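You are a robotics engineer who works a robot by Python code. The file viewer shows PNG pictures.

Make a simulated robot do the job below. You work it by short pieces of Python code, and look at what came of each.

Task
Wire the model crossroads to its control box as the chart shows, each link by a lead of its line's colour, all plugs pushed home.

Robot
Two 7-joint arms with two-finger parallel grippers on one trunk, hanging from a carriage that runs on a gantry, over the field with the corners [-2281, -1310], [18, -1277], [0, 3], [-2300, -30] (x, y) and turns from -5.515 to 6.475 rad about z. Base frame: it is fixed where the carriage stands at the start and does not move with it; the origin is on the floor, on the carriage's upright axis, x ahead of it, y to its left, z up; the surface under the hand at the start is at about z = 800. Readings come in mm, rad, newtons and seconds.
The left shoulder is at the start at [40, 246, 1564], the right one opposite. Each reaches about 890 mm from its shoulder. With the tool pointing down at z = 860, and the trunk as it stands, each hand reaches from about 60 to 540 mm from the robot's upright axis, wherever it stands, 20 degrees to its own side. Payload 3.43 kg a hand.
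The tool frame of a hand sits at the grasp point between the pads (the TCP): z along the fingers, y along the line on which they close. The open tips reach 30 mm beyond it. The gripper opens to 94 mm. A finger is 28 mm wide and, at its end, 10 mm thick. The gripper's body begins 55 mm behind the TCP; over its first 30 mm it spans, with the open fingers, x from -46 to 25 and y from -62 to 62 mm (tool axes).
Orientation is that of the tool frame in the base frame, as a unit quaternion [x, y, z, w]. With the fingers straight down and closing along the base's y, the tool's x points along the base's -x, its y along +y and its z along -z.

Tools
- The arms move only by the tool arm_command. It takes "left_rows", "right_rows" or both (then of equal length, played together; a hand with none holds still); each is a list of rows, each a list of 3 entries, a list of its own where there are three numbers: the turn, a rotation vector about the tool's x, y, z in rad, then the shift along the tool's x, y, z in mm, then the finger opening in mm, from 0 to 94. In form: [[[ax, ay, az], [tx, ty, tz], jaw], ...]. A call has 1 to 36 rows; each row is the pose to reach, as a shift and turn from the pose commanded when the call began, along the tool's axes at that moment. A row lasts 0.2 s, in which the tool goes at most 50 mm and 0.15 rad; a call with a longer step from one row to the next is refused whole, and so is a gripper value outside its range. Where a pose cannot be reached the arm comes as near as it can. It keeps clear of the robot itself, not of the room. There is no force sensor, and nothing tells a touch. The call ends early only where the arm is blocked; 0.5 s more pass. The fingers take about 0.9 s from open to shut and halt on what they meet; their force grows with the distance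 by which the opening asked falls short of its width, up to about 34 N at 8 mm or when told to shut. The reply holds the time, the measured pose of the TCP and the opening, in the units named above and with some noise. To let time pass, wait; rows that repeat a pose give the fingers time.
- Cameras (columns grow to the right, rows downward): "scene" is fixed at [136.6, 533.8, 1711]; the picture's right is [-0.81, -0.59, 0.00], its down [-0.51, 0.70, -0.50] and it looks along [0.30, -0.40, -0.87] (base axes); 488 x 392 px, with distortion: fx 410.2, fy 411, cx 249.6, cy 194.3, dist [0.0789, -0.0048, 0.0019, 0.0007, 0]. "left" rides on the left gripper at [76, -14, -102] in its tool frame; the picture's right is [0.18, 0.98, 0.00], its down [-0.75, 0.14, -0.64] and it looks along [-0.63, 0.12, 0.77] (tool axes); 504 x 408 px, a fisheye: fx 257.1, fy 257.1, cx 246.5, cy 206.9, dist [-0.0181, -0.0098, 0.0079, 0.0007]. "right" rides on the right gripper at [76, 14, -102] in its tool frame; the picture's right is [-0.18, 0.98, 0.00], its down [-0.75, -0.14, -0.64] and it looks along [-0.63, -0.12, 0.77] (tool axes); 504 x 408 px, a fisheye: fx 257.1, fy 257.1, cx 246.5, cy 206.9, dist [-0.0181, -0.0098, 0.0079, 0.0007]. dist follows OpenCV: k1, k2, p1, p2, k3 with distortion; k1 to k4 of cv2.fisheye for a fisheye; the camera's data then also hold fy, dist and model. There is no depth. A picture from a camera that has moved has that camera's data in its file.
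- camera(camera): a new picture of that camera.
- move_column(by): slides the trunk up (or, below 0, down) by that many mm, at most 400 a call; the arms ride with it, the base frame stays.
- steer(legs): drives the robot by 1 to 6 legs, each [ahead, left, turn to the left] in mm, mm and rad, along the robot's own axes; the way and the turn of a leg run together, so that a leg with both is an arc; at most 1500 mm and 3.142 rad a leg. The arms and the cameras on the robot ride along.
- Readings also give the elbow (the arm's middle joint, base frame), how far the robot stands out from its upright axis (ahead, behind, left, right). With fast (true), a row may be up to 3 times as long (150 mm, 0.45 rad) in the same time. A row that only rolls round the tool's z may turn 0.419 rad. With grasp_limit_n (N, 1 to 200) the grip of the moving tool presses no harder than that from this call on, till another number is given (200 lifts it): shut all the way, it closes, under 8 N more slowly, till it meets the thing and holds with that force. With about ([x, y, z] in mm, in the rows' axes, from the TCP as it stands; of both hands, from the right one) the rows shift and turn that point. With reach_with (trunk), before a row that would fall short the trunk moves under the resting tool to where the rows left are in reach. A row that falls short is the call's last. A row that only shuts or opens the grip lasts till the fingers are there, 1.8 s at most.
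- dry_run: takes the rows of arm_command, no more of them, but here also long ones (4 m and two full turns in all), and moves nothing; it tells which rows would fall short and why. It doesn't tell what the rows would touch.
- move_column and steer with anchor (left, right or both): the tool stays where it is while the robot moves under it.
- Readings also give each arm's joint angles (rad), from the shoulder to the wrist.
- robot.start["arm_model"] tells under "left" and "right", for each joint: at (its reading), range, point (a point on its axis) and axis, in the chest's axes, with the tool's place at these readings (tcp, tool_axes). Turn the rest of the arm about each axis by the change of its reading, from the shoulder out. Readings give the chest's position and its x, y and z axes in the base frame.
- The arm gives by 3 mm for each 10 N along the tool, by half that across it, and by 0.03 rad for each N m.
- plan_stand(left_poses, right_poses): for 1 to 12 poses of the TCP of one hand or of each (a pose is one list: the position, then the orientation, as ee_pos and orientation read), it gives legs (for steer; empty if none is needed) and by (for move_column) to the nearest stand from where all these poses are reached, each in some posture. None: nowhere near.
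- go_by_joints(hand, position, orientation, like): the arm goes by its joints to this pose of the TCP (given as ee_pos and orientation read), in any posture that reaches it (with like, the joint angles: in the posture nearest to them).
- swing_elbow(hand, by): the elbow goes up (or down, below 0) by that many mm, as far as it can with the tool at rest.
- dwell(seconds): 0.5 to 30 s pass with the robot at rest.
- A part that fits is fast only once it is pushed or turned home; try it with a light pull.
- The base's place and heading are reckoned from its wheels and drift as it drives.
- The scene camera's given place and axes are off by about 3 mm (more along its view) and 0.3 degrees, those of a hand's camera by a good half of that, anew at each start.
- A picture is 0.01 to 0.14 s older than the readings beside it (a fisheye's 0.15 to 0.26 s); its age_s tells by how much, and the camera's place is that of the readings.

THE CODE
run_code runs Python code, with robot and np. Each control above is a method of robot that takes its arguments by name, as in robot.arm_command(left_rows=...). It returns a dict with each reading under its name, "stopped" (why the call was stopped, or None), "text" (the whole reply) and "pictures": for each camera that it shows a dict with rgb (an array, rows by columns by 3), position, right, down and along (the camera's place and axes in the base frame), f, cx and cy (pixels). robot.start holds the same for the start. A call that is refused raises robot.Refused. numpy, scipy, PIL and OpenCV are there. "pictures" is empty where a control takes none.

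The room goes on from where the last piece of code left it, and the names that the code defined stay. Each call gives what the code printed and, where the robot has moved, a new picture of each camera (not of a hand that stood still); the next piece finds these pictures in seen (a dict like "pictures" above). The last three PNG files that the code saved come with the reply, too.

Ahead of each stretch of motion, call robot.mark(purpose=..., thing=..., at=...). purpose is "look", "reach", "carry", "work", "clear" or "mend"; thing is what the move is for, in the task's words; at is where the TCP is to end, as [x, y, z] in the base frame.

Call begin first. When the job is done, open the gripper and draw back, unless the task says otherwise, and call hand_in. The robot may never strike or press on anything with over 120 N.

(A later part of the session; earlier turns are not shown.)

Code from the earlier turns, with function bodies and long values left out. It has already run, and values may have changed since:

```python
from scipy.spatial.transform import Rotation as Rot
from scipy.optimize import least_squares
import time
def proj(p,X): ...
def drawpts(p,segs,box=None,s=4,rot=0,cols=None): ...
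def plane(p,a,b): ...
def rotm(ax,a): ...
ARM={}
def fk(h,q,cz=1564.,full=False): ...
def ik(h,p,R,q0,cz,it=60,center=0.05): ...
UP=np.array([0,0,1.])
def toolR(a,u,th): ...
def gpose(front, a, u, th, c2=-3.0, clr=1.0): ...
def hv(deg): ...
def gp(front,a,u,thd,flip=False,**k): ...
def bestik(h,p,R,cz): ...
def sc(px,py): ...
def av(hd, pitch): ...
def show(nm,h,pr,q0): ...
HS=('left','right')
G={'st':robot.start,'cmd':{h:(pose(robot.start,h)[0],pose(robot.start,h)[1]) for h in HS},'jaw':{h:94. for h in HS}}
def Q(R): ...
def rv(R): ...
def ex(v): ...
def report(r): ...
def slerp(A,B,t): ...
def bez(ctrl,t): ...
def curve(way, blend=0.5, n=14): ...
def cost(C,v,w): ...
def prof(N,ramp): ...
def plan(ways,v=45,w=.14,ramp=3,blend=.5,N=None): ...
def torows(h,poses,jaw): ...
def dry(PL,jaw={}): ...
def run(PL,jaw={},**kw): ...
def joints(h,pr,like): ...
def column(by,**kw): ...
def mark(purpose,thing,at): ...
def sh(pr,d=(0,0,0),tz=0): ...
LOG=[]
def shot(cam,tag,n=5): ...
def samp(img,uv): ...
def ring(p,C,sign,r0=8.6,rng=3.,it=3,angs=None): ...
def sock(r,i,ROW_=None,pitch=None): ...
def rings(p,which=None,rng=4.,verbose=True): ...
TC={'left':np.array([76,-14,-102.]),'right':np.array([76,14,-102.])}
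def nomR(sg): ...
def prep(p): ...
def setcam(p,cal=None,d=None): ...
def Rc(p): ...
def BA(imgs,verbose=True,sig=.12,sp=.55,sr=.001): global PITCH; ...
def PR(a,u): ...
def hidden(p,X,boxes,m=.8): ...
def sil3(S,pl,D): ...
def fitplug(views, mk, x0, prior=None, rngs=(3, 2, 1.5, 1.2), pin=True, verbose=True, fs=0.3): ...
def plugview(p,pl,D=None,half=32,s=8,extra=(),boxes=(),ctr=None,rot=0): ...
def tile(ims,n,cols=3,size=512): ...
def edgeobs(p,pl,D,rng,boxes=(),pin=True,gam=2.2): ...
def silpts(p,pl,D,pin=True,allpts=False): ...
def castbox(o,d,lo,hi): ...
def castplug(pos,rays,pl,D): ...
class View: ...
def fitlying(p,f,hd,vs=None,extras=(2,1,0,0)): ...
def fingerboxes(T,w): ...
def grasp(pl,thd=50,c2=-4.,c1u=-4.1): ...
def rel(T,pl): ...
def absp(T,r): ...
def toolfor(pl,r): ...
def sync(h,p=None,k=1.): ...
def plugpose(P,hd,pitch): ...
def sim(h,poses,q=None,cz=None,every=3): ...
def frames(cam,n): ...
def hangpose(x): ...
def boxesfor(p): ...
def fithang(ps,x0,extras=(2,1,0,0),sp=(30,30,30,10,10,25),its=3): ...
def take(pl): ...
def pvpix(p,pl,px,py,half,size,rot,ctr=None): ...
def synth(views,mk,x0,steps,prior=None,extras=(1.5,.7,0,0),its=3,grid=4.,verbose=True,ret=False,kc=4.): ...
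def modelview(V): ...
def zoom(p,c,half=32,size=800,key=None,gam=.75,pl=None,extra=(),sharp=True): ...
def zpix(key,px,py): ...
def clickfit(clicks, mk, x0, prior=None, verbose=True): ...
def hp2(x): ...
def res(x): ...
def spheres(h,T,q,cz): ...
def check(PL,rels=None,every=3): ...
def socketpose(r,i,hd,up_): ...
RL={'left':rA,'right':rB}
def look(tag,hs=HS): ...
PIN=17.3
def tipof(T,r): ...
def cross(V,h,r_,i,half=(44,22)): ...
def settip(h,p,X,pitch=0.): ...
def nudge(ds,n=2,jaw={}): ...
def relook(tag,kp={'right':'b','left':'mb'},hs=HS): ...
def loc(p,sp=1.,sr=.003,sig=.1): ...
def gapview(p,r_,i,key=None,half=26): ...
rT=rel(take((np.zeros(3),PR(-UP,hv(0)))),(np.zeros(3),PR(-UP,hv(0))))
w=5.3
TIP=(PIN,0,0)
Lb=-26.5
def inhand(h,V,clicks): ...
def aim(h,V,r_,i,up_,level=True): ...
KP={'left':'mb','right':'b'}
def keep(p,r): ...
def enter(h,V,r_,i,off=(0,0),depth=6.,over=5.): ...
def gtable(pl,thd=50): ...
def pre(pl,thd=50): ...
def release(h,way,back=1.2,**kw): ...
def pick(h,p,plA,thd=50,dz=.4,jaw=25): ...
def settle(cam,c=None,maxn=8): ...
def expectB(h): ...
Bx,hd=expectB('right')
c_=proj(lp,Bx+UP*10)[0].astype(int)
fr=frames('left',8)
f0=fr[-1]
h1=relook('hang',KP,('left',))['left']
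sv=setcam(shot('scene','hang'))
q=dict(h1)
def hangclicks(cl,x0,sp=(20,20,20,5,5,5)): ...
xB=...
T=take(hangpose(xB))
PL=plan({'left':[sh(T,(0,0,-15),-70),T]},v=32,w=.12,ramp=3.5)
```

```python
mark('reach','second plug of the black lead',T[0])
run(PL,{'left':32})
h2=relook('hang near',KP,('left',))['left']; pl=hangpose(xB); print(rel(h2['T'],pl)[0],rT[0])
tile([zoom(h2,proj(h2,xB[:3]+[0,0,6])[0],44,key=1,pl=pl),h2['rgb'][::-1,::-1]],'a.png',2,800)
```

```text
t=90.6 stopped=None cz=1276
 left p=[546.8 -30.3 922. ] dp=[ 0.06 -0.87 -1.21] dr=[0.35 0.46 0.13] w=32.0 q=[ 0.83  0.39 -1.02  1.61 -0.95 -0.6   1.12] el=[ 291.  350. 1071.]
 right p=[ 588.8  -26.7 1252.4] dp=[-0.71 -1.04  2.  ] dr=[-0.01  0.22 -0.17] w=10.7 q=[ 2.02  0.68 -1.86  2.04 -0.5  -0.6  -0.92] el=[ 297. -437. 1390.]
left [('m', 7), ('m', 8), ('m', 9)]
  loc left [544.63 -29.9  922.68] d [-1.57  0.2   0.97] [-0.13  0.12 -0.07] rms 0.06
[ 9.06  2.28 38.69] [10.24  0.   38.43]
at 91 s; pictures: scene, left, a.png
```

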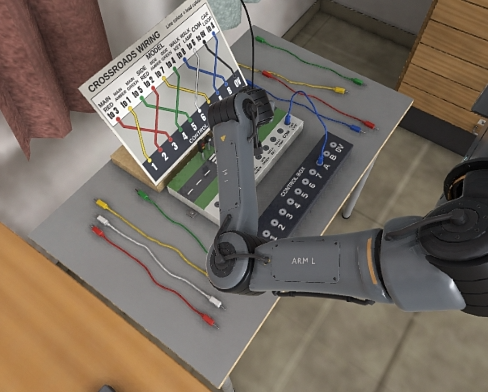

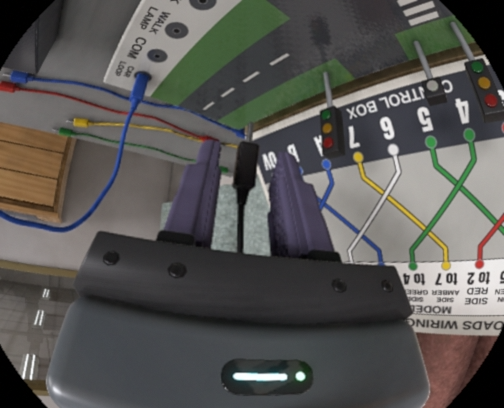

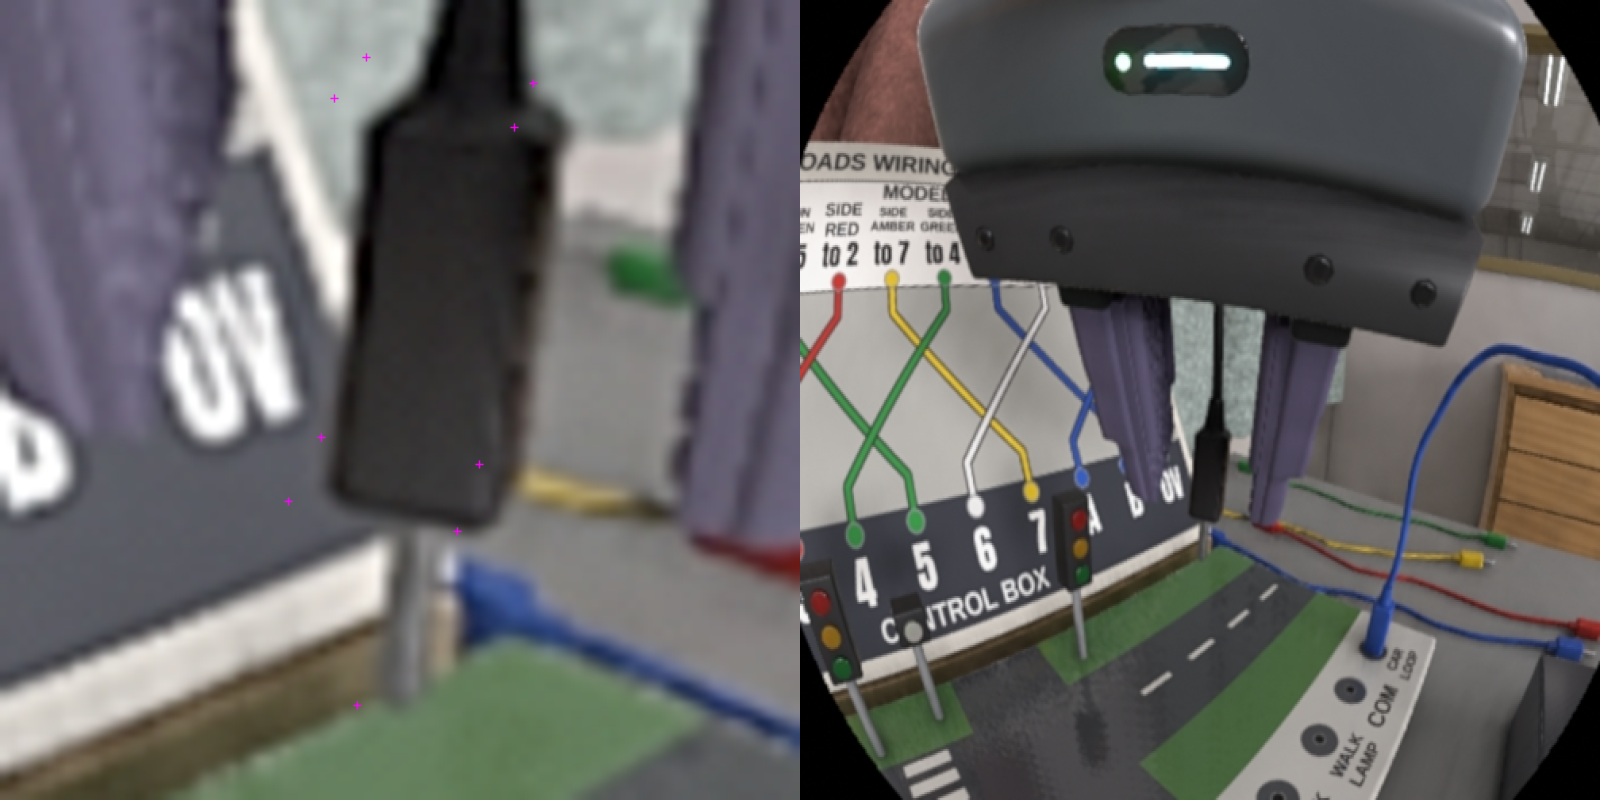

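```python
c=G['cmd']['left']; run({'left':[c]},{'left':0})
g1=setcam(shot('left','B gripped')); RL['left']=(rT[0].copy(),rT[1].copy()); pl=absp(g1['T'],RL['left'])
g2=setcam(shot('right','hold')); sync('right',g2,.7); pl2=absp(g2['T'],RL['right'])
tile([zoom(g1,proj(g1,pl[0])[0],44,key=('left','left'),pl=pl),zoom(g2,proj(g2,pl2[0])[0],44,key=('right','right'),pl=pl2)],'a.png',2,800)
hl=toolfor(socketpose('m',8,92,PIN+9),RL['left']); hr=toolfor(socketpose('b',9,183,PIN+9),RL['right'])
cl_,cr=G['cmd']['left'],G['cmd']['right']
print(np.degrees(rv(cr[1].T@hr[1])))
```

```text
t=91.4 stopped=None cz=1276
 left p=[546.8 -30.3 922.2] dp=[ 0.06 -0.87 -1.01] dr=[0.35 0.46 0.13] w=10.9 q=[ 0.83  0.39 -1.02  1.61 -0.95 -0.6   1.12] el=[ 291.  350. 1071.]
 right p=[ 588.8  -26.8 1252.3] dp=[-0.71 -1.14  1.9 ] dr=[-0.01  0.12 -0.34] w=10.7 q=[ 2.02  0.68 -1.86  2.04 -0.5  -0.6  -0.92] el=[ 297. -437. 1390.]
[  44.86  -32.48 -155.55]
at 91 s; pictures: scene, left, a.png
```

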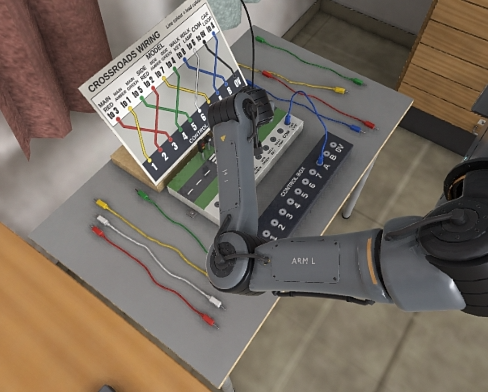

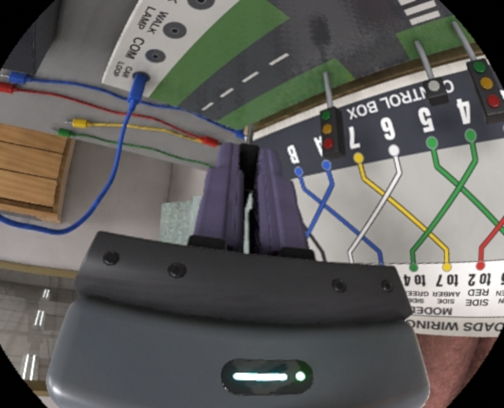

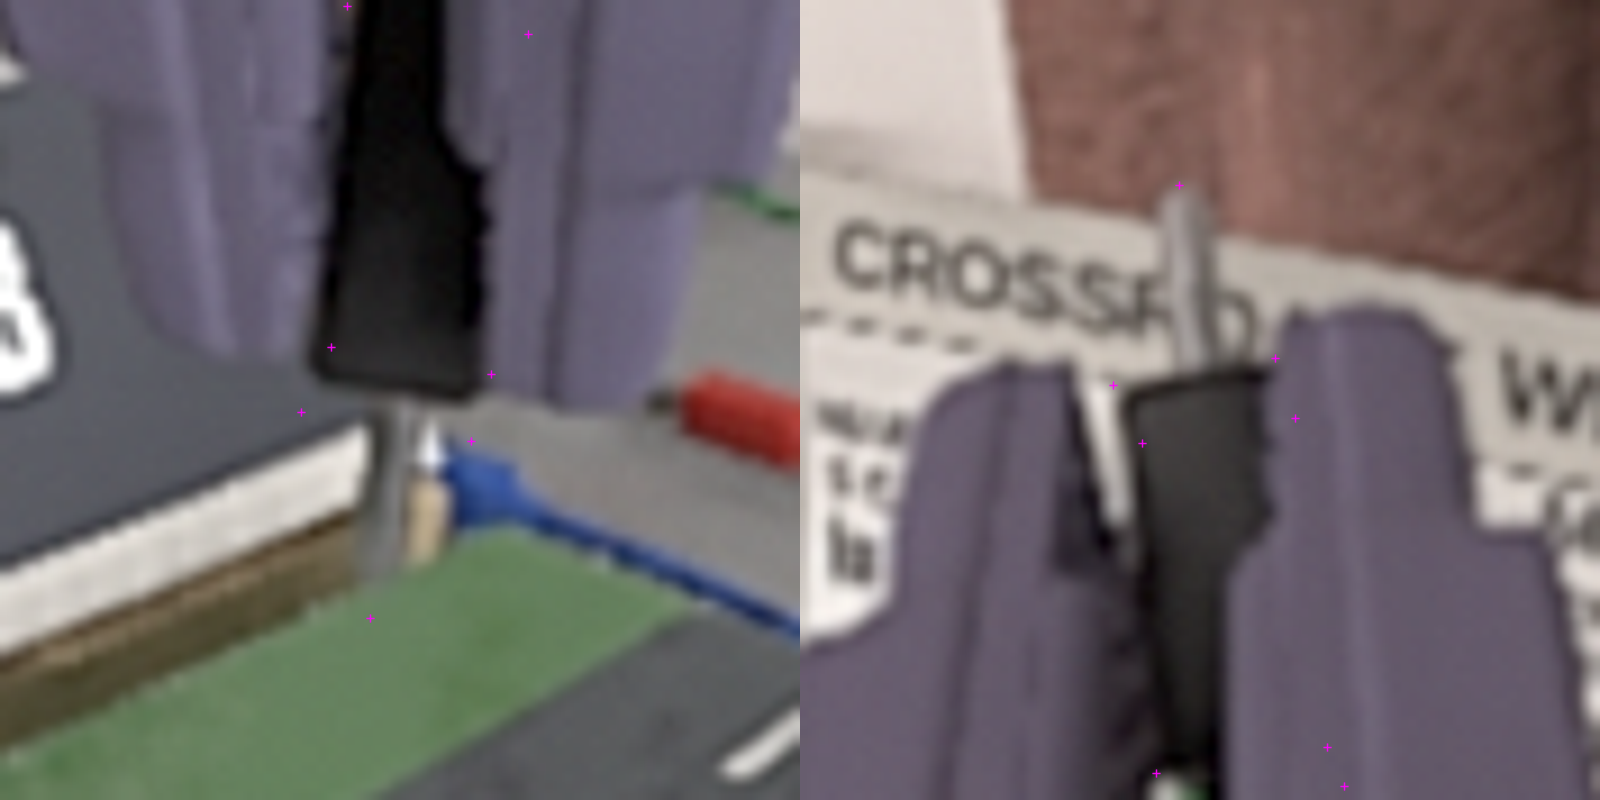

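```python
RL['left']=(RL['left'][0]-RL['left'][1][:,0]*1.8,RL['left'][1]); sync('left',g1,.6)
hl=toolfor(socketpose('m',8,92,PIN+9),RL['left'])
def rollpath(A,B,sgn):
    v=rv(A.T@B); n=np.linalg.norm(v)
    if v[2]*sgn<0: v=v/n*(n-2*np.pi)
    return lambda t:A@ex(v*t)
cl_,cr=G['cmd']['left'],G['cmd']['right']; f=rollpath(cr[1],hr[1],1)
Wr=[(np.array([470,-130,1160.]),f(.42)),(np.array([335,-160,1010.]),f(.88)),hr]
Wl=[(np.array([505,-55,915.]),slerp(cl_[1],hl[1],.8)),hl]
PL=plan({'left':Wl,'right':Wr},v=45,w=.148,ramp=3); check(PL,RL,3); dry(PL)
```

```text
0  | [546. -30. 922.] [ 0.8  0.4 -1.   1.6 -0.9 -0.6  1.1] m0.53 | [ 588.  -29. 1250.] [ 2.   0.7 -1.9  2.1 -0.5 -0.6 -0.9] m0.46 span 305 gap 129
3  | [540. -34. 921.] [ 0.8  0.4 -1.   1.6 -1.  -0.5  1.1] m0.51 | [ 559.  -53. 1228.] [ 1.9  0.8 -1.8  2.2 -0.5 -0.9 -0.6] m0.31 span 283 gap 121
6  | [533. -38. 920.] [ 0.9  0.4 -1.   1.6 -1.  -0.5  1.1] m0.49 | [ 526.  -82. 1203.] [ 1.8  0.8 -1.7  2.3 -0.8 -1.1 -0. ] m0.18 span 262 gap 123
8  | [529. -41. 919.] [ 0.9  0.4 -1.   1.6 -1.  -0.5  1. ] m0.47 | [ 503.  -99. 1184.] [ 1.7  0.6 -1.6  2.4 -1.5 -1.2  0.8] m0.00 ERR12 span 250 gap 123
9  | [526. -42. 919.] [ 0.9  0.4 -1.   1.6 -1.  -0.4  1. ] m0.46 | [ 492. -107. 1174.] [ 2.1  0.4 -2.1  2.4 -1.5 -1.1  1.5] m0.00 ERR21 span 243 gap 123
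12  | [520. -47. 917.] [ 0.9  0.4 -1.1  1.6 -1.  -0.4  1. ] m0.44 | [ 457. -126. 1142.] [ 2.4 -0.1 -2.4  2.5 -1.5 -0.9  2.5] m0.00 span 226 gap 125
13  | [517. -48. 916.] [ 0.9  0.4 -1.1  1.5 -1.  -0.4  1. ] m0.44 | [ 446. -131. 1131.] [ 2.4 -0.2 -2.4  2.5 -1.5 -0.8  2.7] m0.00 ERR3 span 221 gap 127
14  | [515. -50. 915.] [ 0.9  0.4 -1.1  1.5 -1.  -0.3  0.9] m0.43 | [ 435. -136. 1119.] [ 2.4 -0.2 -2.4  2.5 -1.5 -0.8  2.9] m0.00 ERR16 span 215 gap 124
15  | [513. -52. 913.] [ 0.9  0.4 -1.1  1.5 -1.  -0.3  0.9] m0.43 | [ 423. -140. 1107.] [ 2.4 -0.3 -2.4  2.5 -1.5 -0.7  3. ] m0.00 ERR27 span 211 gap 120
16  | [511. -54. 911.] [ 0.9  0.4 -1.1  1.5 -1.  -0.3  0.9] m0.43 | [ 411. -143. 1095.] [ 2.3 -0.3 -2.4  2.5 -1.5 -0.7  3. ] m0.00 ERR69 span 206 gap 116
17  | [509. -57. 908.] [ 0.9  0.4 -1.1  1.5 -1.  -0.3  0.9] m0.43 | [ 400. -146. 1082.] [ 2.3 -0.3 -2.4  2.5 -1.5 -0.7  3. ] m0.00 ERR111 span 203 gap 113
18  | [508. -59. 906.] [ 0.9  0.4 -1.1  1.5 -1.  -0.3  0.9] m0.43 | [ 389. -148. 1069.] [ 2.3 -0.3 -2.4  2.5 -1.5 -0.6  3. ] m0.00 ERR152 span 199 gap 111
19  | [506. -62. 902.] [ 0.9  0.3 -1.1  1.5 -1.  -0.3  0.9] m0.43 | [ 378. -150. 1054.] [ 2.2 -0.3 -2.3  2.5 -1.5 -0.6  3. ] m0.00 ERR192 span 196 gap 110
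20  | [505. -65. 898.] [ 0.9  0.3 -1.1  1.5 -1.  -0.2  0.8] m0.43 | [ 367. -152. 1039.] [ 2.2 -0.3 -2.4  2.5 -1.5 -0.6  3. ] m0.00 ERR231 span 193 gap 110
21  | [504. -68. 893.] [ 0.9  0.3 -1.1  1.4 -1.  -0.2  0.8] m0.44 | [ 357. -154. 1022.] [ 2.1 -0.3 -2.4  2.5 -1.5 -0.7  3. ] m0.00 ERR269 span 190 gap 109
22  | [503. -72. 887.] [ 0.9  0.3 -1.2  1.4 -1.  -0.2  0.8] m0.44 | [ 348. -155. 1004.] [ 2.  -0.3 -2.4  2.5 -1.5 -0.7  3. ] m0.00 ERR305 span 187 gap 110
23  | [503. -75. 881.] [ 0.9  0.3 -1.2  1.4 -1.  -0.2  0.8] m0.45 | [ 340. -155.  982.] [ 2.  -0.2 -2.4  2.5 -1.5 -0.8  3. ] m0.00 ERR337 span 182 gap 109
24  | [503. -79. 875.] [ 0.9  0.3 -1.2  1.4 -1.  -0.2  0.8] m0.46 | [ 334. -154.  957.] [ 1.9 -0.2 -2.5  2.5 -1.5 -0.9  3. ] m0.00 ERR367 span 175 gap 108
25  | [502. -83. 869.] [ 0.9  0.3 -1.2  1.3 -1.  -0.2  0.8] m0.47 | [ 332. -151.  925.] [ 1.7 -0.2 -2.5  2.5 -1.5 -1.   3. ] m0.00 ERR385 span 164 gap 107
26  | [502. -86. 864.] [ 0.9  0.3 -1.2  1.3 -1.  -0.2  0.7] m0.48 | [ 331. -147.  894.] [ 1.5  0.  -2.4  2.4 -1.5 -1.2  3. ] m0.00 ERR355 span 156 gap 108
27  | [502. -88. 860.] [ 0.9  0.3 -1.2  1.3 -1.  -0.2  0.7] m0.48 | [ 330. -145.  874.] [ 0.7  0.8 -1.4  2.3 -1.3 -1.5  2.8] m0.14 span 153 gap 112
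28  | [502. -89. 859.] [ 0.9  0.3 -1.2  1.3 -1.  -0.2  0.7] m0.48 | [ 330. -145.  870.] [ 0.8  0.7 -1.6  2.3 -1.3 -1.4  2.8] m0.15 span 152 gap 113
rows 29 least gap 107
DRY {'left': 29, 'right': 29} right hand would fall short: row 15, 16, 17, 18, 19, 20, 21, 22, 23, 24, 25, 26, 27, 28, 29 (row 15: joint 4, 5 at its end (1 is at the shoulder); short by 17.0 mm and 0.14 rad; another posture of the arm reaches the last pose; with reach_with the robot looks for a place from which the rows are in reach)
at 91 s; pictures: scene
```

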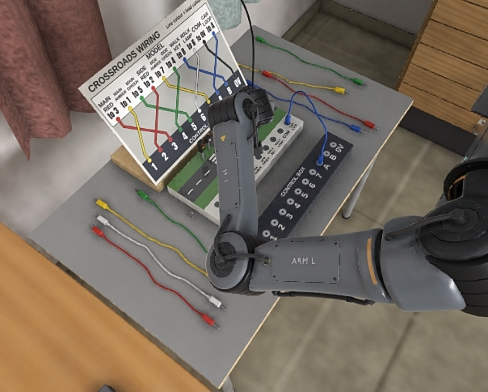

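```python
def check(PL,rels=None,every=3,cz=None,q0=None):
    cz0=G['st']['chest position'][2]; cz=cz or cz0; q={h:np.array((q0 or {}).get(h,G['st'][h+'_joint angles'])) for h in HS}; n=len(next(iter(PL.values()))); worst=1e9; ne=0; mm={h:9 for h in HS}
    if cz!=cz0 and not q0:
        for h in HS:
            for z in np.linspace(cz0,cz,6): q[h]=ik(h,*G['cmd'][h],q[h],z,it=10,center=.01)[0]
    for i in range(n):
        T={h:PL[h][i] if h in PL else G['cmd'][h] for h in HS}; s=''
        for h in PL:
            q[h],e,m,el=ik(h,*T[h],q[h],cz,it=10,center=.01); mm[h]=min(mm[h],m); s+=' | %s %s m%.2f%s'%(T[h][0].round(),q[h].round(1),m,' ERR%.0f'%e if e>2 else '')
        Sp={h:spheres(h,T[h],q[h],cz) for h in HS}; d=min(np.linalg.norm(a-b)-r-r2 for a,r in Sp['left'] for b,r2 in Sp['right']); worst=min(worst,d)
        if rels:
            e=[absp(T[h],rels[h]) for h in HS]; e=[f-R[:,0]*36 for f,R in e]; s+=' span %.0f'%np.linalg.norm(e[0]-e[1])
        ne+='ERR' in s
        if i%every==0 or i==n-1 or ('ERR' in s and ne<3): print(i,s,'gap %.0f'%d)
    print('rows',n,'least gap %.0f'%worst,'errs',ne,'margins',{h:round(mm[h],2) for h in PL}); return q
Wr=[(np.array([490,-130,1140.]),f(.45)),(np.array([340,-160,1000.]),f(.92)),hr]
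PL=plan({'left':Wl,'right':Wr},v=45,w=.148,ramp=3)
for cz in (1360,1400): check(PL,RL,4,cz)
```

```text
0  | [546. -30. 922.] [ 0.7  0.4 -1.1  1.5 -0.7 -0.5  0.9] m0.77 | [ 588.  -28. 1250.] [ 1.8  0.7 -1.9  2.1 -0.2 -0.7 -1.2] m0.46 span 305 gap 129
4  | [538. -35. 921.] [ 0.8  0.4 -1.1  1.4 -0.7 -0.5  0.9] m0.72 | [ 557.  -61. 1215.] [ 1.6  0.8 -1.9  2.2  0.1 -1.  -1. ] m0.33 span 271 gap 115
8  | [529. -41. 919.] [ 0.8  0.4 -1.1  1.4 -0.8 -0.4  0.8] m0.68 | [ 521.  -96. 1175.] [ 1.5  0.7 -2.2  2.2  1.  -1.2 -1.2] m0.26 span 239 gap 117
10  | [524. -43. 918.] [ 0.8  0.4 -1.1  1.4 -0.8 -0.4  0.8] m0.65 | [ 501. -111. 1154.] [ 1.9  0.4 -2.6  2.3  1.2 -1.5 -0.6] m0.00 ERR115 span 225 gap 118
11  | [522. -45. 918.] [ 0.8  0.4 -1.1  1.4 -0.8 -0.3  0.8] m0.64 | [ 491. -117. 1143.] [ 1.9  0.4 -2.6  2.3  0.9 -1.5 -0.3] m0.00 ERR68 span 218 gap 118
12  | [520. -47. 917.] [ 0.8  0.4 -1.1  1.4 -0.8 -0.3  0.8] m0.63 | [ 480. -123. 1132.] [ 1.9  0.5 -2.6  2.3  0.7 -1.5 -0. ] m0.00 ERR25 span 211 gap 119
16  | [511. -54. 911.] [ 0.8  0.3 -1.2  1.3 -0.9 -0.3  0.7] m0.60 | [ 433. -141. 1087.] [ 1.7  0.5 -2.6  2.4  0.7 -1.7  0.4] m0.01 span 191 gap 106
20  | [505. -65. 898.] [ 0.8  0.3 -1.2  1.3 -0.9 -0.2  0.7] m0.58 | [ 384. -151. 1038.] [ 1.6  0.6 -2.5  2.4  0.7 -1.7  0.9] m0.03 span 182 gap 100
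24  | [503. -79. 875.] [ 0.8  0.2 -1.2  1.1 -0.9 -0.1  0.6] m0.60 | [ 341. -155.  964.] [ 1.4  0.6 -2.6  2.4  0.7 -1.5  1.4] m0.00 ERR6 span 173 gap 105
28  | [502. -89. 859.] [ 0.9  0.2 -1.3  1.  -0.9 -0.1  0.5] m0.57 | [ 330. -145.  870.] [ 1.1  0.6 -2.5  2.1  0.7 -1.3  1.5] m0.09 span 152 gap 113
rows 29 least gap 100 errs 6 margins {'left': np.float64(0.57), 'right': np.float64(0.0)}
0  | [546. -30. 922.] [ 0.7  0.4 -1.1  1.4 -0.6 -0.5  0.8] m0.75 | [ 588.  -28. 1250.] [ 1.7  0.7 -2.   2.  -0.1 -0.8 -1.3] m0.48 span 305 gap 129
4  | [538. -35. 921.] [ 0.7  0.3 -1.2  1.3 -0.6 -0.4  0.8] m0.75 | [ 557.  -61. 1215.] [ 1.5  0.8 -2.   2.1  0.3 -1.  -1.3] m0.38 span 271 gap 115
8  | [529. -41. 919.] [ 0.7  0.3 -1.2  1.3 -0.7 -0.4  0.7] m0.74 | [ 521.  -96. 1175.] [ 1.3  0.7 -2.1  2.2  1.2 -1.1 -1.5] m0.29 span 239 gap 117
10  | [524. -43. 918.] [ 0.8  0.3 -1.2  1.3 -0.7 -0.3  0.7] m0.74 | [ 501. -111. 1154.] [ 1.   0.6 -1.9  2.2  1.5 -1.1 -1.7] m0.00 ERR19 span 225 gap 118
11  | [522. -45. 918.] [ 0.8  0.3 -1.2  1.3 -0.7 -0.3  0.7] m0.73 | [ 491. -117. 1143.] [ 0.7  0.6 -1.6  2.2  1.5 -1.  -1.8] m0.00 ERR16 span 218 gap 118
12  | [520. -47. 917.] [ 0.8  0.3 -1.2  1.3 -0.8 -0.3  0.7] m0.71 | [ 480. -123. 1132.] [ 0.5  0.6 -1.4  2.2  1.5 -1.  -1.9] m0.00 ERR8 span 211 gap 119
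16  | [511. -54. 911.] [ 0.8  0.3 -1.2  1.2 -0.8 -0.2  0.6] m0.67 | [ 433. -141. 1087.] [ 0.1  0.4 -1.   2.2  1.5 -0.8 -1.7] m0.00 span 191 gap 106
20  | [505. -65. 898.] [ 0.8  0.3 -1.2  1.1 -0.8 -0.1  0.6] m0.65 | [ 384. -151. 1038.] [-0.1  0.3 -0.9  2.3  1.4 -0.9 -1.3] m0.05 span 182 gap 100
24  | [503. -79. 875.] [ 0.8  0.2 -1.3  1.  -0.8 -0.1  0.5] m0.57 | [ 341. -155.  964.] [-0.3  0.4 -0.8  2.2  1.1 -0.9 -0.4] m0.29 span 173 gap 105
28  | [502. -89. 859.] [ 0.8  0.1 -1.3  0.9 -0.8 -0.   0.4] m0.51 | [ 330. -145.  870.] [-0.4  0.4 -0.8  2.   0.7 -0.8  0.2] m0.54 span 152 gap 113
rows 29 least gap 100 errs 4 margins {'left': np.float64(0.51), 'right': np.float64(0.0)}
at 91 s; pictures: none, as the robot has not moved
```

```python
def qat(h,cz):
    q=np.array(G['st'][h+'_joint angles'])
    for z in np.linspace(G['st']['chest position'][2],cz,6): q=ik(h,*G['cmd'][h],q,z,it=10,center=.01)[0]
    return q
for cz in (1380,1420):
    q0=qat('right',cz)
    for seed in ([.7,.6,-1.9,2.0,.2,-1.1,1.5],[.2,.6,-1.2,2.0,.6,-.9,.8]):
        q1,e,m,el=ik('right',*hr,seed,cz,it=30,center=.02); print(cz,q0,q1,round(m,2))
        for t in np.linspace(0,1,9):
            p,R=fk('right',q0*(1-t)+q1*t,cz); print('    ',p.round(),'tip',tipof((p,R),RL['right']).round(),'z',R[:,2],'a',(R@RL['right'][1])[:,0])
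```

```text
1380 [ 1.78  0.69 -1.96  2.04 -0.16 -0.74 -1.22] [ 0.73  0.73 -2.09  2.02  0.94 -1.17  1.03] 0.47
     [ 590.  -27. 1251.] tip [ 639.    1. 1247.] z [ 0.82  0.48 -0.31] a [0.81 0.46 0.37]
     [ 580.  -30. 1201.] tip [ 632.   -8. 1194.] z [ 0.83  0.46 -0.33] a [0.93 0.21 0.3 ]
     [ 564.  -37. 1150.] tip [ 618.  -21. 1138.] z [ 0.83  0.43 -0.36] a [ 0.99 -0.03  0.12]
     [ 543.  -48. 1099.] tip [ 597.  -38. 1080.] z [ 0.83  0.38 -0.4 ] a [ 0.96 -0.23 -0.14]
     [ 516.  -62. 1048.] tip [ 566.  -57. 1021.] z [ 0.83  0.33 -0.46] a [ 0.84 -0.35 -0.42]
     [481. -79. 999.] tip [527. -77. 964.] z [ 0.81  0.26 -0.52] a [ 0.64 -0.38 -0.67]
     [439. -99. 951.] tip [478. -99. 909.] z [ 0.78  0.19 -0.6 ] a [ 0.4  -0.32 -0.86]
     [ 389. -121.  908.] tip [ 420. -121.  860.] z [ 0.72  0.11 -0.69] a [ 0.17 -0.18 -0.97]
     [ 330. -145.  870.] tip [ 355. -144.  818.] z [ 0.64  0.03 -0.77] a [-0. -0. -1.]
1380 [ 1.78  0.69 -1.96  2.04 -0.16 -0.74 -1.22] [ 0.06  0.71 -1.31  2.03  0.89 -0.98  0.5 ] 0.49
     [ 590.  -27. 1251.] tip [ 639.    1. 1247.] z [ 0.82  0.48 -0.31] a [0.81 0.46 0.37]
     [ 572.  -11. 1205.] tip [ 623.   14. 1199.] z [ 0.8   0.51 -0.32] a [0.92 0.25 0.3 ]
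     [ 553.   -4. 1160.] tip [ 606.   16. 1150.] z [ 0.8   0.51 -0.33] a [0.99 0.04 0.13]
     [ 533.   -7. 1115.] tip [ 586.    8. 1099.] z [ 0.8   0.48 -0.35] a [ 0.98 -0.14 -0.13]
     [ 510.  -20. 1069.] tip [ 561.   -9. 1044.] z [ 0.81  0.43 -0.4 ] a [ 0.87 -0.25 -0.42]
     [ 481.  -41. 1019.] tip [528. -34. 986.] z [ 0.81  0.35 -0.47] a [ 0.68 -0.29 -0.67]
     [443. -70. 967.] tip [483. -65. 927.] z [ 0.79  0.25 -0.56] a [ 0.44 -0.25 -0.87]
     [ 393. -105.  916.] tip [ 426. -102.  870.] z [ 0.73  0.15 -0.66] a [ 0.2  -0.14 -0.97]
     [ 330. -145.  870.] tip [ 355. -144.  818.] z [ 0.64  0.03 -0.77] a [-0. -0. -1.]
1420 [ 1.71  0.67 -2.02  2.01 -0.   -0.76 -1.34] [ 0.63  0.7  -2.02  1.89  0.84 -1.09  1.1 ] 0.54
     [ 590.  -27. 1251.] tip [ 639.    1. 1247.] z [ 0.82  0.48 -0.31] a [0.81 0.46 0.37]
     [ 580.  -33. 1201.] tip [ 632.  -12. 1194.] z [ 0.83  0.45 -0.34] a [0.94 0.2  0.29]
     [ 564.  -42. 1149.] tip [ 618.  -28. 1136.] z [ 0.83  0.41 -0.38] a [ 0.99 -0.05  0.09]
     [ 543.  -54. 1098.] tip [ 595.  -46. 1077.] z [ 0.83  0.36 -0.43] a [ 0.95 -0.25 -0.17]
     [ 515.  -69. 1047.] tip [ 564.  -65. 1018.] z [ 0.82  0.31 -0.49] a [ 0.82 -0.37 -0.44]
     [480. -85. 997.] tip [524. -84. 961.] z [ 0.8   0.24 -0.56] a [ 0.61 -0.4  -0.69]
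     [ 437. -103.  950.] tip [ 475. -104.  907.] z [ 0.76  0.18 -0.63] a [ 0.37 -0.33 -0.87]
     [ 387. -123.  907.] tip [ 418. -123.  859.] z [ 0.71  0.1  -0.7 ] a [ 0.15 -0.19 -0.97]
     [ 330. -145.  870.] tip [ 355. -144.  818.] z [ 0.64  0.03 -0.77] a [-0. -0. -1.]
1420 [ 1.71  0.67 -2.02  2.01 -0.   -0.76 -1.34] [ 0.05  0.68 -1.31  1.9   0.79 -0.9   0.62] 0.62
     [ 590.  -27. 1251.] tip [ 639.    1. 1247.] z [ 0.82  0.48 -0.31] a [0.81 0.46 0.37]
     [ 573.  -14. 1206.] tip [ 624.   10. 1199.] z [ 0.81  0.49 -0.33] a [0.93 0.23 0.29]
     [ 555.  -10. 1161.] tip [ 608.    9. 1149.] z [ 0.8   0.48 -0.35] a [0.99 0.01 0.1 ]
     [ 535.  -14. 1115.] tip [ 587.    0. 1096.] z [ 0.8   0.45 -0.38] a [ 0.97 -0.17 -0.16]
     [ 511.  -26. 1067.] tip [ 561.  -16. 1041.] z [ 0.81  0.4  -0.44] a [ 0.85 -0.28 -0.44]
     [ 481.  -46. 1017.] tip [526. -40. 982.] z [ 0.8   0.33 -0.5 ] a [ 0.65 -0.31 -0.69]
     [442. -73. 966.] tip [481. -69. 924.] z [ 0.77  0.24 -0.59] a [ 0.41 -0.26 -0.88]
     [ 392. -106.  916.] tip [ 424. -104.  868.] z [ 0.72  0.14 -0.68] a [ 0.18 -0.15 -0.97]
     [ 330. -145.  870.] tip [ 355. -144.  818.] z [ 0.64  0.03 -0.77] a [-0. -0. -1.]
at 91 s; pictures: none, as the robot has not moved
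```

```python
from scipy.interpolate import CubicSpline
def fkb(h,Qs,cz):
    A=ARM[h]; M=len(Qs); R=np.tile(np.eye(3),(M,1,1)); t=np.tile([0,0,float(cz)],(M,1)); pts=[]
    for i in range(7):
        pts.append(R@A['pt'][i]+t); x,y,z=A['ax'][i]; K=np.array([[0,-z,y],[z,0,-x],[-y,x,0]]); a=(Qs[:,i]-A['at'][i])[:,None,None]
        Ri=np.eye(3)+np.sin(a)*K+(1-np.cos(a))*(K@K); t=t+np.einsum('mij,mj->mi',R,A['pt'][i]-Ri@A['pt'][i]); R=R@Ri
    return R@A['tcp']+t,R@A['R'],np.stack(pts,1)
def hsph(h):
    S=[((0,0,20),20),((0,0,-20),24)]+[((-8,y,-75),36) for y in (-32,0,32)]+[((0,0,-120),48),(tuple(TC[h]+[8,0,-10]),25),((45,0,-125),20),((0,0,-190),62),((16,0,48),8)]
    return np.array([s[0] for s in S],float),np.array([s[1] for s in S]+[58]*4,float)
def sphb(h,p,R,pts):
    C,r=hsph(h); X=p[:,None]+np.einsum('mij,kj->mki',R,C); F=np.stack([pts[:,4]*(1-s)+pts[:,3]*s for s in (0,.33,.66,1)],1); return np.concatenate([X,F],1),r
LINKS=[(9,7)]
def archpts(m,b):
    A,B=sock('m',m),sock('b',b); out=[]
    for s,z in [(0,12),(0,35),(0,60),(0,85),(.03,110),(.09,135),(.2,158),(.35,171),(.5,175)]:
        out+=[A+(B-A)*s+UP*z,B+(A-B)*s+UP*(z-4)]
    return np.array(out)
LIGHTS=np.array([[x,y,z] for x,y in ((612,92),(622,60),(620,-25)) for z in (820,845,872)],float)
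def envd(X):
    def box(lo,hi): d=np.maximum(np.array(lo)-X,X-np.array(hi)); return np.linalg.norm(np.maximum(d,0),axis=-1)+np.minimum(d.max(-1),0)
    u=np.array([145,0,255.])/293.3; n=np.array([u[2],0,-u[0]]); Y=X-[671,20,797]; L=np.stack([Y@u,Y[...,1],Y@n],-1); d=np.maximum(np.array([0,-212,0])-L,L-np.array([294,212,10]))
    ch=np.linalg.norm(np.maximum(d,0),axis=-1)+np.minimum(d.max(-1),0)
    return np.minimum.reduce([ch,box([245,-465,0],[850,1500,760]),box([463,-176,700],[643,213,799]),box([310,-178,700],[392,212,809])])
def jopt(h,Tend,seed,cz=None,q0=None,T0=None,other=None,N=12,clear=35,via=None,verbose=True,lead=None):
    cz=cz or G['st']['chest position'][2]; T0=T0 or G['cmd'][h]; q0=ik(h,*T0,qat(h,cz) if q0 is None else q0,cz,it=10,center=0)[0]; q1=ik(h,*Tend,seed,cz,it=30,center=.02)[0]
    lo,hi=ARM[h]['rg'].T; ts=np.linspace(0,1,N+1); Ob=np.concatenate([archpts(*l) for l in LINKS]+[LIGHTS]); o=[x for x in HS if x!=h][0]
    if other is None: other=[G['cmd'][o]]*2
    qo=qat(o,cz); Qo=[]
    for t in ts: qo=ik(o,*other[int(round(t*(len(other)-1)))],qo,cz,it=10,center=.01)[0]; Qo.append(qo)
    Xo,ro=sphb(o,*fkb(o,np.array(Qo),cz))
    def clr(Qs):
        p,R,pts=fkb(h,Qs,cz); X,r=sphb(h,p,R,pts)
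        d1=(np.linalg.norm(X[:,:,None]-Ob,axis=-1).min(2)-r-5); d2=envd(X)-r; d3=(np.linalg.norm(X[:,:,None]-Xo[:,None],axis=-1)-ro).min(2)-r
        return p,R,np.minimum(d1,d2),d3
    Qs=q0+(q1-q0)*ts[:,None]; p,R,d,d3=clr(Qs)
    need=np.minimum(clear,np.minimum(d[0][None]+ts[:,None]*N*14,d[-1][None]+(1-ts)[:,None]*N*14)); need3=np.minimum(55,np.minimum(d3[0][None]+ts[:,None]*N*10,d3[-1][None]+(1-ts)[:,None]*N*10))
    if via is not None:
        for k in range(1,N):
            pv,Rv=via(ts[k],p[k],R[k]); Qs[k]=ik(h,pv,Rv,Qs[k],cz,it=15,center=.03)[0]
    wj=np.array([1,1,.8,1,.8,.8,.6])
    def res(x):
        Qs=np.vstack([q0,x.reshape(-1,7)]); p,R,d,d3=clr(Qs); m=np.minimum(Qs-lo,hi-Qs)[1:]; rr=Rot.from_matrix(R[1:]@R[:-1].transpose(0,2,1)).as_rotvec()
        r=[(np.diff(Qs,axis=0)*wj*4).ravel(),(np.diff(Qs,2,axis=0)*wj*12).ravel(),(np.diff(p,axis=0)/45).ravel(),(np.diff(p,2,axis=0)/25).ravel(),rr.ravel()*3,
           np.maximum(.3-m,0).ravel()*10,np.maximum(np.abs(Qs[1:,5])-1.25,0)*4,(p[-1]-Tend[0])*2,rv(R[-1]@Tend[1].T)*500,(np.maximum(need-d,0)[1:-1]/4).ravel(),(np.maximum(need3-d3,0)[1:-1]/5).ravel()]
        return np.concatenate(r)
    f=least_squares(res,Qs[1:].ravel(),max_nfev=30,ftol=1e-3); Qs=np.vstack([q0,f.x.reshape(-1,7)]); p,R,d,d3=clr(Qs)
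    if verbose:
        for k in range(0,N+1,2): print('  ',p[k].round(),Qs[k].round(2),'clear %.0f other %.0f'%(d[k].min(),d3[k].min()))
    tt=np.linspace(0,1,60); p,R,_=fkb(h,CubicSpline(ts,Qs)(tt),cz); e=Tend[0]-p[-1]; eR=rv(Tend[1]@R[-1].T); e0=T0[0]-p[0]; eR0=rv(T0[1]@R[0].T)
    return [(p[k]+e*t+e0*(1-t),ex(eR*t+eR0*(1-t))@R[k]) for k,t in enumerate(tt)]
def timed(Cs,v=45,w=.148,ramp=3,N=None):
    Ls={h:cost(C,v,w) for h,C in Cs.items()}; L=max(l[-1] for l in Ls.values()); n=N or 1
    while prof(n,ramp)[1]*L>1: n+=1
    s=prof(n,ramp)[0]; out={}
    for h,C in Cs.items():
        l=Ls[h]; out[h]=[]
        for x in s*l[-1]:
            i=min(max(np.searchsorted(l,x),1),len(l)-1); out[h].append(bez([C[i-1],C[i]],min(1,(x-l[i-1])/(l[i]-l[i-1]))))
    return out
Cl=curve([G['cmd']['left']]+Wl); t0=time.time()
Cr=jopt('right',hr,[.4,.7,-1.7,1.95,.8,-1,.9],cz=1410,other=Cl,via=lambda t,p,R:(p+np.array([-60,-40,110])*np.sin(np.pi*t**1.6),R)); print(time.time()-t0)
PL=timed({'left':Cl,'right':Cr}); check(PL,RL,3,1410)
```

```text
[ 590.  -27. 1251.] [ 1.73  0.68 -2.01  2.02 -0.04 -0.75 -1.31] clear 263 other 131
   [ 559.  -60. 1196.] [ 1.48  0.79 -1.9   2.1   0.03 -0.85 -0.95] clear 190 other 115
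   [ 522.  -97. 1141.] [ 1.23  0.89 -1.81  2.17  0.18 -0.94 -0.61] clear 127 other 103
   [ 479. -135. 1085.] [ 0.98  0.96 -1.76  2.21  0.4  -1.   -0.34] clear 87 other 98
   [ 429. -165. 1024.] [ 0.74  0.97 -1.73  2.21  0.65 -1.03 -0.07] clear 35 other 90
   [ 379. -165.  949.] [ 0.51  0.88 -1.69  2.11  0.81 -1.03  0.3 ] clear 52 other 89
   [ 330. -145.  870.] [ 0.31  0.74 -1.62  1.93  0.86 -1.    0.78] clear 5 other 116
3.125788927078247
0  | [546. -30. 922.] [ 0.7  0.3 -1.2  1.3 -0.6 -0.5  0.8] m0.74 | [ 589.  -28. 1250.] [ 1.7  0.7 -2.   2.  -0.  -0.8 -1.3] m0.49 span 305 gap 129
3  | [540. -34. 921.] [ 0.7  0.3 -1.2  1.3 -0.6 -0.4  0.8] m0.74 | [ 572.  -46. 1218.] [ 1.6  0.8 -1.9  2.1 -0.  -0.8 -1.1] m0.44 span 274 gap 119
6  | [533. -38. 920.] [ 0.7  0.3 -1.2  1.3 -0.7 -0.4  0.7] m0.74 | [ 550.  -70. 1181.] [ 1.4  0.8 -1.9  2.1  0.1 -0.9 -0.9] m0.39 span 240 gap 110
9  | [526. -42. 919.] [ 0.7  0.3 -1.2  1.3 -0.7 -0.3  0.7] m0.73 | [ 525.  -95. 1145.] [ 1.3  0.9 -1.8  2.2  0.2 -0.9 -0.6] m0.35 span 210 gap 102
12  | [520. -47. 917.] [ 0.8  0.3 -1.2  1.3 -0.7 -0.3  0.7] m0.72 | [ 496. -121. 1107.] [ 1.1  0.9 -1.8  2.2  0.3 -1.  -0.4] m0.31 span 184 gap 100
15  | [513. -52. 913.] [ 0.8  0.3 -1.2  1.2 -0.8 -0.2  0.6] m0.70 | [ 464. -146. 1067.] [ 0.9  1.  -1.8  2.2  0.5 -1.  -0.2] m0.29 span 164 gap 92
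18  | [508. -59. 906.] [ 0.8  0.3 -1.2  1.2 -0.8 -0.2  0.6] m0.67 | [ 428. -165. 1023.] [ 0.8  1.  -1.8  2.2  0.7 -1.  -0. ] m0.30 span 150 gap 92
21  | [504. -68. 893.] [ 0.8  0.2 -1.3  1.1 -0.8 -0.1  0.5] m0.62 | [ 392. -168.  971.] [ 0.6  0.9 -1.8  2.1  0.8 -1.   0.2] m0.37 span 140 gap 92
24  | [503. -79. 875.] [ 0.8  0.2 -1.3  1.  -0.8 -0.1  0.5] m0.56 | [ 359. -158.  917.] [ 0.5  0.8 -1.7  2.   0.8 -1.   0.5] m0.47 span 139 gap 97
27  | [502. -88. 860.] [ 0.8  0.1 -1.3  0.8 -0.8  0.   0.4] m0.49 | [ 332. -145.  872.] [ 0.3  0.7 -1.6  1.9  0.9 -1.   0.8] m0.58 span 151 gap 111
28  | [502. -89. 859.] [ 0.8  0.1 -1.3  0.8 -0.8  0.   0.4] m0.49 | [ 330. -145.  870.] [ 0.3  0.7 -1.6  1.9  0.9 -1.   0.8] m0.59 span 152 gap 113
rows 29 least gap 91 errs 0 margins {'left': np.float64(0.49), 'right': np.float64(0.29)}
at 91 s; pictures: none, as the robot has not moved
```

```python
mark('carry','black lead: plugs to COM and to 0V',hr[0])
column(130,anchor='both')
r=robot.dry_run(**{h+'_rows':torows(h,P,None) for h,P in PL.items()}); print(r['text'])
if 'every row' in r['text']:
    run(PL)
    V=relook('hover')
    tile(cross(V,'left','m',8)+cross(V,'right','b',9,(44,30)),'a.png',2,800)
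```

```text
t=94.0 stopped=None cz=1404
 left p=[546.7 -31.  923.7] dp=[ 0.28 -1.16  1.29] dr=[0.13 0.21 0.08] w=10.9 q=[ 0.71  0.35 -1.16  1.35 -0.59 -0.48  0.82] el=[ 262.  336. 1164.]
 right p=[ 591.3  -27.1 1251.8] dp=[1.8  0.14 0.48] dr=[0.02 0.13 0.04] w=10.7 q=[ 1.79  0.65 -2.06  2.02 -0.05 -0.75 -1.25] el=[ 322. -430. 1452.]
right hand would fall short: row 26, 27, 28, 29 (row 26: joint 3, 7 at its end (1 is at the shoulder); short by 8.0 mm and 2.042 rad; another posture of the arm reaches the last pose; with reach_with the robot looks for a place from which the rows are in reach)
at 94 s; pictures: scene
```

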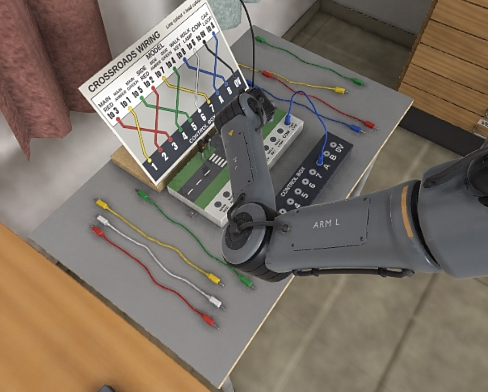

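```python
def track(h,poses,q,cz):
    q=np.array(q,float); out=[]; prev=fk(h,q,cz)
    for T in poses:
        for s in (.25,.5,.75,1): q,e,m,el=ik(h,*bez([prev,T],s),q,cz,it=3,center=0)
        prev=T; out.append((q,e,m,el))
    return out
def elbowto(h,q,T,cz,dz):
    q=np.array(q,float); z0=fk(h,q,cz,True)[2][3][2]
    for k in range(200):
        pp,RR,pts,axs=fk(h,q,cz,True); J=np.r_[np.cross(axs,pp-pts).T/300,axs.T]; n=np.linalg.svd(J)[2][-1]
        g=(fk(h,q+n*1e-3,cz,True)[2][3][2]-pts[3][2])/1e-3; e=z0+dz-pts[3][2]
        if abs(e)<1: break
        q=ik(h,*T,q+n*np.clip(e/g,-.05,.05),cz,it=2,center=0)[0]
    return q
cz=1404
for dz in (0,-80,-150,-220):
    q=elbowto('right',G['st']['right_joint angles'],G['cmd']['right'],cz,dz); o=track('right',PL['right'],q,cz); print(dz,q)
    for i in (10,16,22,28): print('    ',o[i][0],'e %.0f m %.2f'%o[i][1:3],o[i][3].round())
```

```text
0 [ 1.79  0.65 -2.06  2.02 -0.05 -0.75 -1.25]
     [ 1.36  0.88 -1.97  2.19  0.2  -0.96 -0.45] e 0 m 0.32 [ 270. -489. 1343.]
     [ 1.08  0.96 -1.99  2.23  0.55 -1.05 -0.06] e 0 m 0.28 [ 227. -507. 1290.]
     [ 0.77  0.88 -1.97  2.13  0.83 -1.08  0.42] e 0 m 0.38 [ 197. -488. 1224.]
     [ 0.5   0.74 -1.85  1.94  0.89 -1.07  0.92] e 0 m 0.57 [ 163. -453. 1163.]
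-80 [ 1.46  0.74 -1.68  2.02 -0.17 -0.76 -1.47]
     [ 1.02  0.92 -1.59  2.19  0.14 -0.95 -0.64] e 0 m 0.32 [ 236. -497. 1283.]
     [ 0.74  0.98 -1.61  2.24  0.51 -1.02 -0.24] e 0 m 0.28 [ 183. -511. 1245.]
     [ 0.45  0.89 -1.61  2.13  0.8  -1.03  0.23] e 0 m 0.38 [ 143. -491. 1191.]
     [ 0.24  0.73 -1.53  1.95  0.86 -0.99  0.71] e 0 m 0.57 [ 105. -450. 1139.]
-150 [ 1.16  0.73 -1.32  2.02 -0.27 -0.78 -1.67]
     [ 0.67  0.88 -1.2   2.19  0.08 -0.94 -0.84] e 0 m 0.32 [ 197. -488. 1223.]
     [ 0.36  0.92 -1.18  2.24  0.45 -0.99 -0.44] e 0 m 0.28 [ 131. -499. 1195.]
     [ 0.08  0.82 -1.17  2.14  0.72 -0.96  0.01] e 0 m 0.37 [  73. -474. 1153.]
     [-0.1   0.64 -1.12  1.95  0.78 -0.88  0.46] e 0 m 0.56 [  26. -425. 1115.]
-220 [ 0.87  0.64 -0.98  2.02 -0.37 -0.82 -1.87]
     [ 0.31  0.7  -0.78  2.19 -0.01 -0.94 -1.1 ] e 0 m 0.32 [ 143. -449. 1151.]
     [-0.05  0.68 -0.69  2.24  0.32 -0.95 -0.74] e 0 m 0.27 [  50. -444. 1127.]
     [-0.33  0.51 -0.64  2.15  0.52 -0.87 -0.33] e 0 m 0.36 [ -35. -396. 1108.]
     [-0.47  0.3  -0.6   1.97  0.56 -0.73  0.07] e 0 m 0.54 [ -85. -329. 1098.]
at 94 s; pictures: none, as the robot has not moved
```

```python
def dr(PL): return robot.dry_run(**{h+'_rows':torows(h,P,None) for h,P in PL.items()})['text']
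print('right only',dr({'right':PL['right']}))
R0=G['cmd']['right'][1]; print([round(float(np.linalg.norm(rv(R0.T@R))),2) for p,R in PL['right']])
```

```text
right only right hand would fall short: row 26, 27, 28, 29 (row 26: joint 3, 7 at its end (1 is at the shoulder); short by 8.0 mm and 2.042 rad; another posture of the arm reaches the last pose; with reach_with the robot looks for a place from which the rows are in reach)
[0.02, 0.1, 0.23, 0.36, 0.5, 0.63, 0.77, 0.9, 1.04, 1.17, 1.3, 1.43, 1.56, 1.69, 1.82, 1.95, 2.08, 2.21, 2.33, 2.46, 2.58, 2.71, 2.83, 2.95, 3.08, 3.08, 2.97, 2.9, 2.88]
at 94 s; pictures: scene
```

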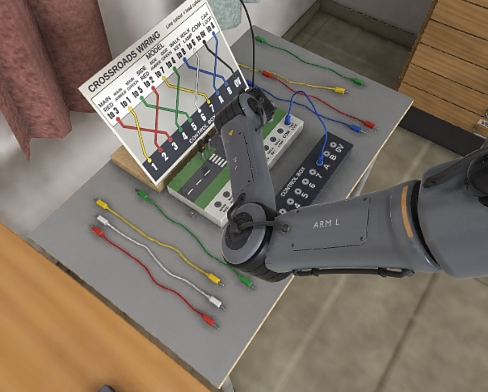

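```python
def torows(h,poses,jaw):
    p0,R0=G['cmd'][h]; jaw=G['jaw'][h] if jaw is None else jaw
    if not np.iterable(jaw): jaw=[jaw]*len(poses)
    jaw=list(jaw)+[jaw[-1]]*(len(poses)-len(jaw)); out=[]; prev=np.zeros(3)
    for (p,R),j in zip(poses,jaw):
        v=rv(R0.T@R); n=np.linalg.norm(v)
        if n>1.5:
            v2=v/n*(n-2*np.pi)
            if np.linalg.norm(v2-prev)<np.linalg.norm(v-prev): v=v2
        prev=v; out.append([[float(x) for x in v],[float(x) for x in R0.T@(p-p0)],float(j)])
    return out
rows=torows('right',PL['right'],None); print(np.linalg.norm(np.diff([r[0] for r in rows],axis=0),axis=1).max())
t=dr(PL); print(t)
if 'every row' in t:
    run(PL)
    V=relook('hover')
    tile(cross(V,'left','m',8)+cross(V,'right','b',9,(44,30)),'a.png',2,800)
```

```text
0.1356297118478459
every row is in reach
t=100.1 stopped=None cz=1405
 left p=[501.2 -89.7 859.8] dp=[-0.34 -0.91  0.36] dr=[ 0.13  0.03 -0.03] w=10.9 q=[ 0.83  0.1  -1.31  0.87 -0.79 -0.02  0.44] el=[ 296.  252. 1180.]
 right p=[ 329.2 -142.1  869.6] dp=[-0.88  2.59  0.04] dr=[-0.02  0.01 -0.04] w=10.7 q=[ 0.5   0.73 -1.85  1.94  0.89 -1.07  0.92] el=[ 160. -451. 1162.]
left [('m', 6), ('m', 7), ('m', 8), ('b', 7), ('b', 8), ('b', 9)]
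right [('m', 4), ('b', 3), ('b', 4), ('b', 5), ('b', 6), ('b', 7), ('b', 8), ('b', 9)]
  loc left [499.16 -88.34 860.89] d [-1.34  0.12  0.87] [ 0.03 -0.01 -0.09] rms 0.07
  loc right [ 329.49 -142.49  871.68] d [-0.19 -0.78  2.16] [-0.33 -0.03  0.58] rms 0.08
left tip-hole [-2.49  0.5   9.94] axis [-0.  0. -1.]
right tip-hole [-0.7   2.26 10.57] axis [-0.   -0.01 -1.  ]
at 100 s; pictures: scene, right, left, a.png
```

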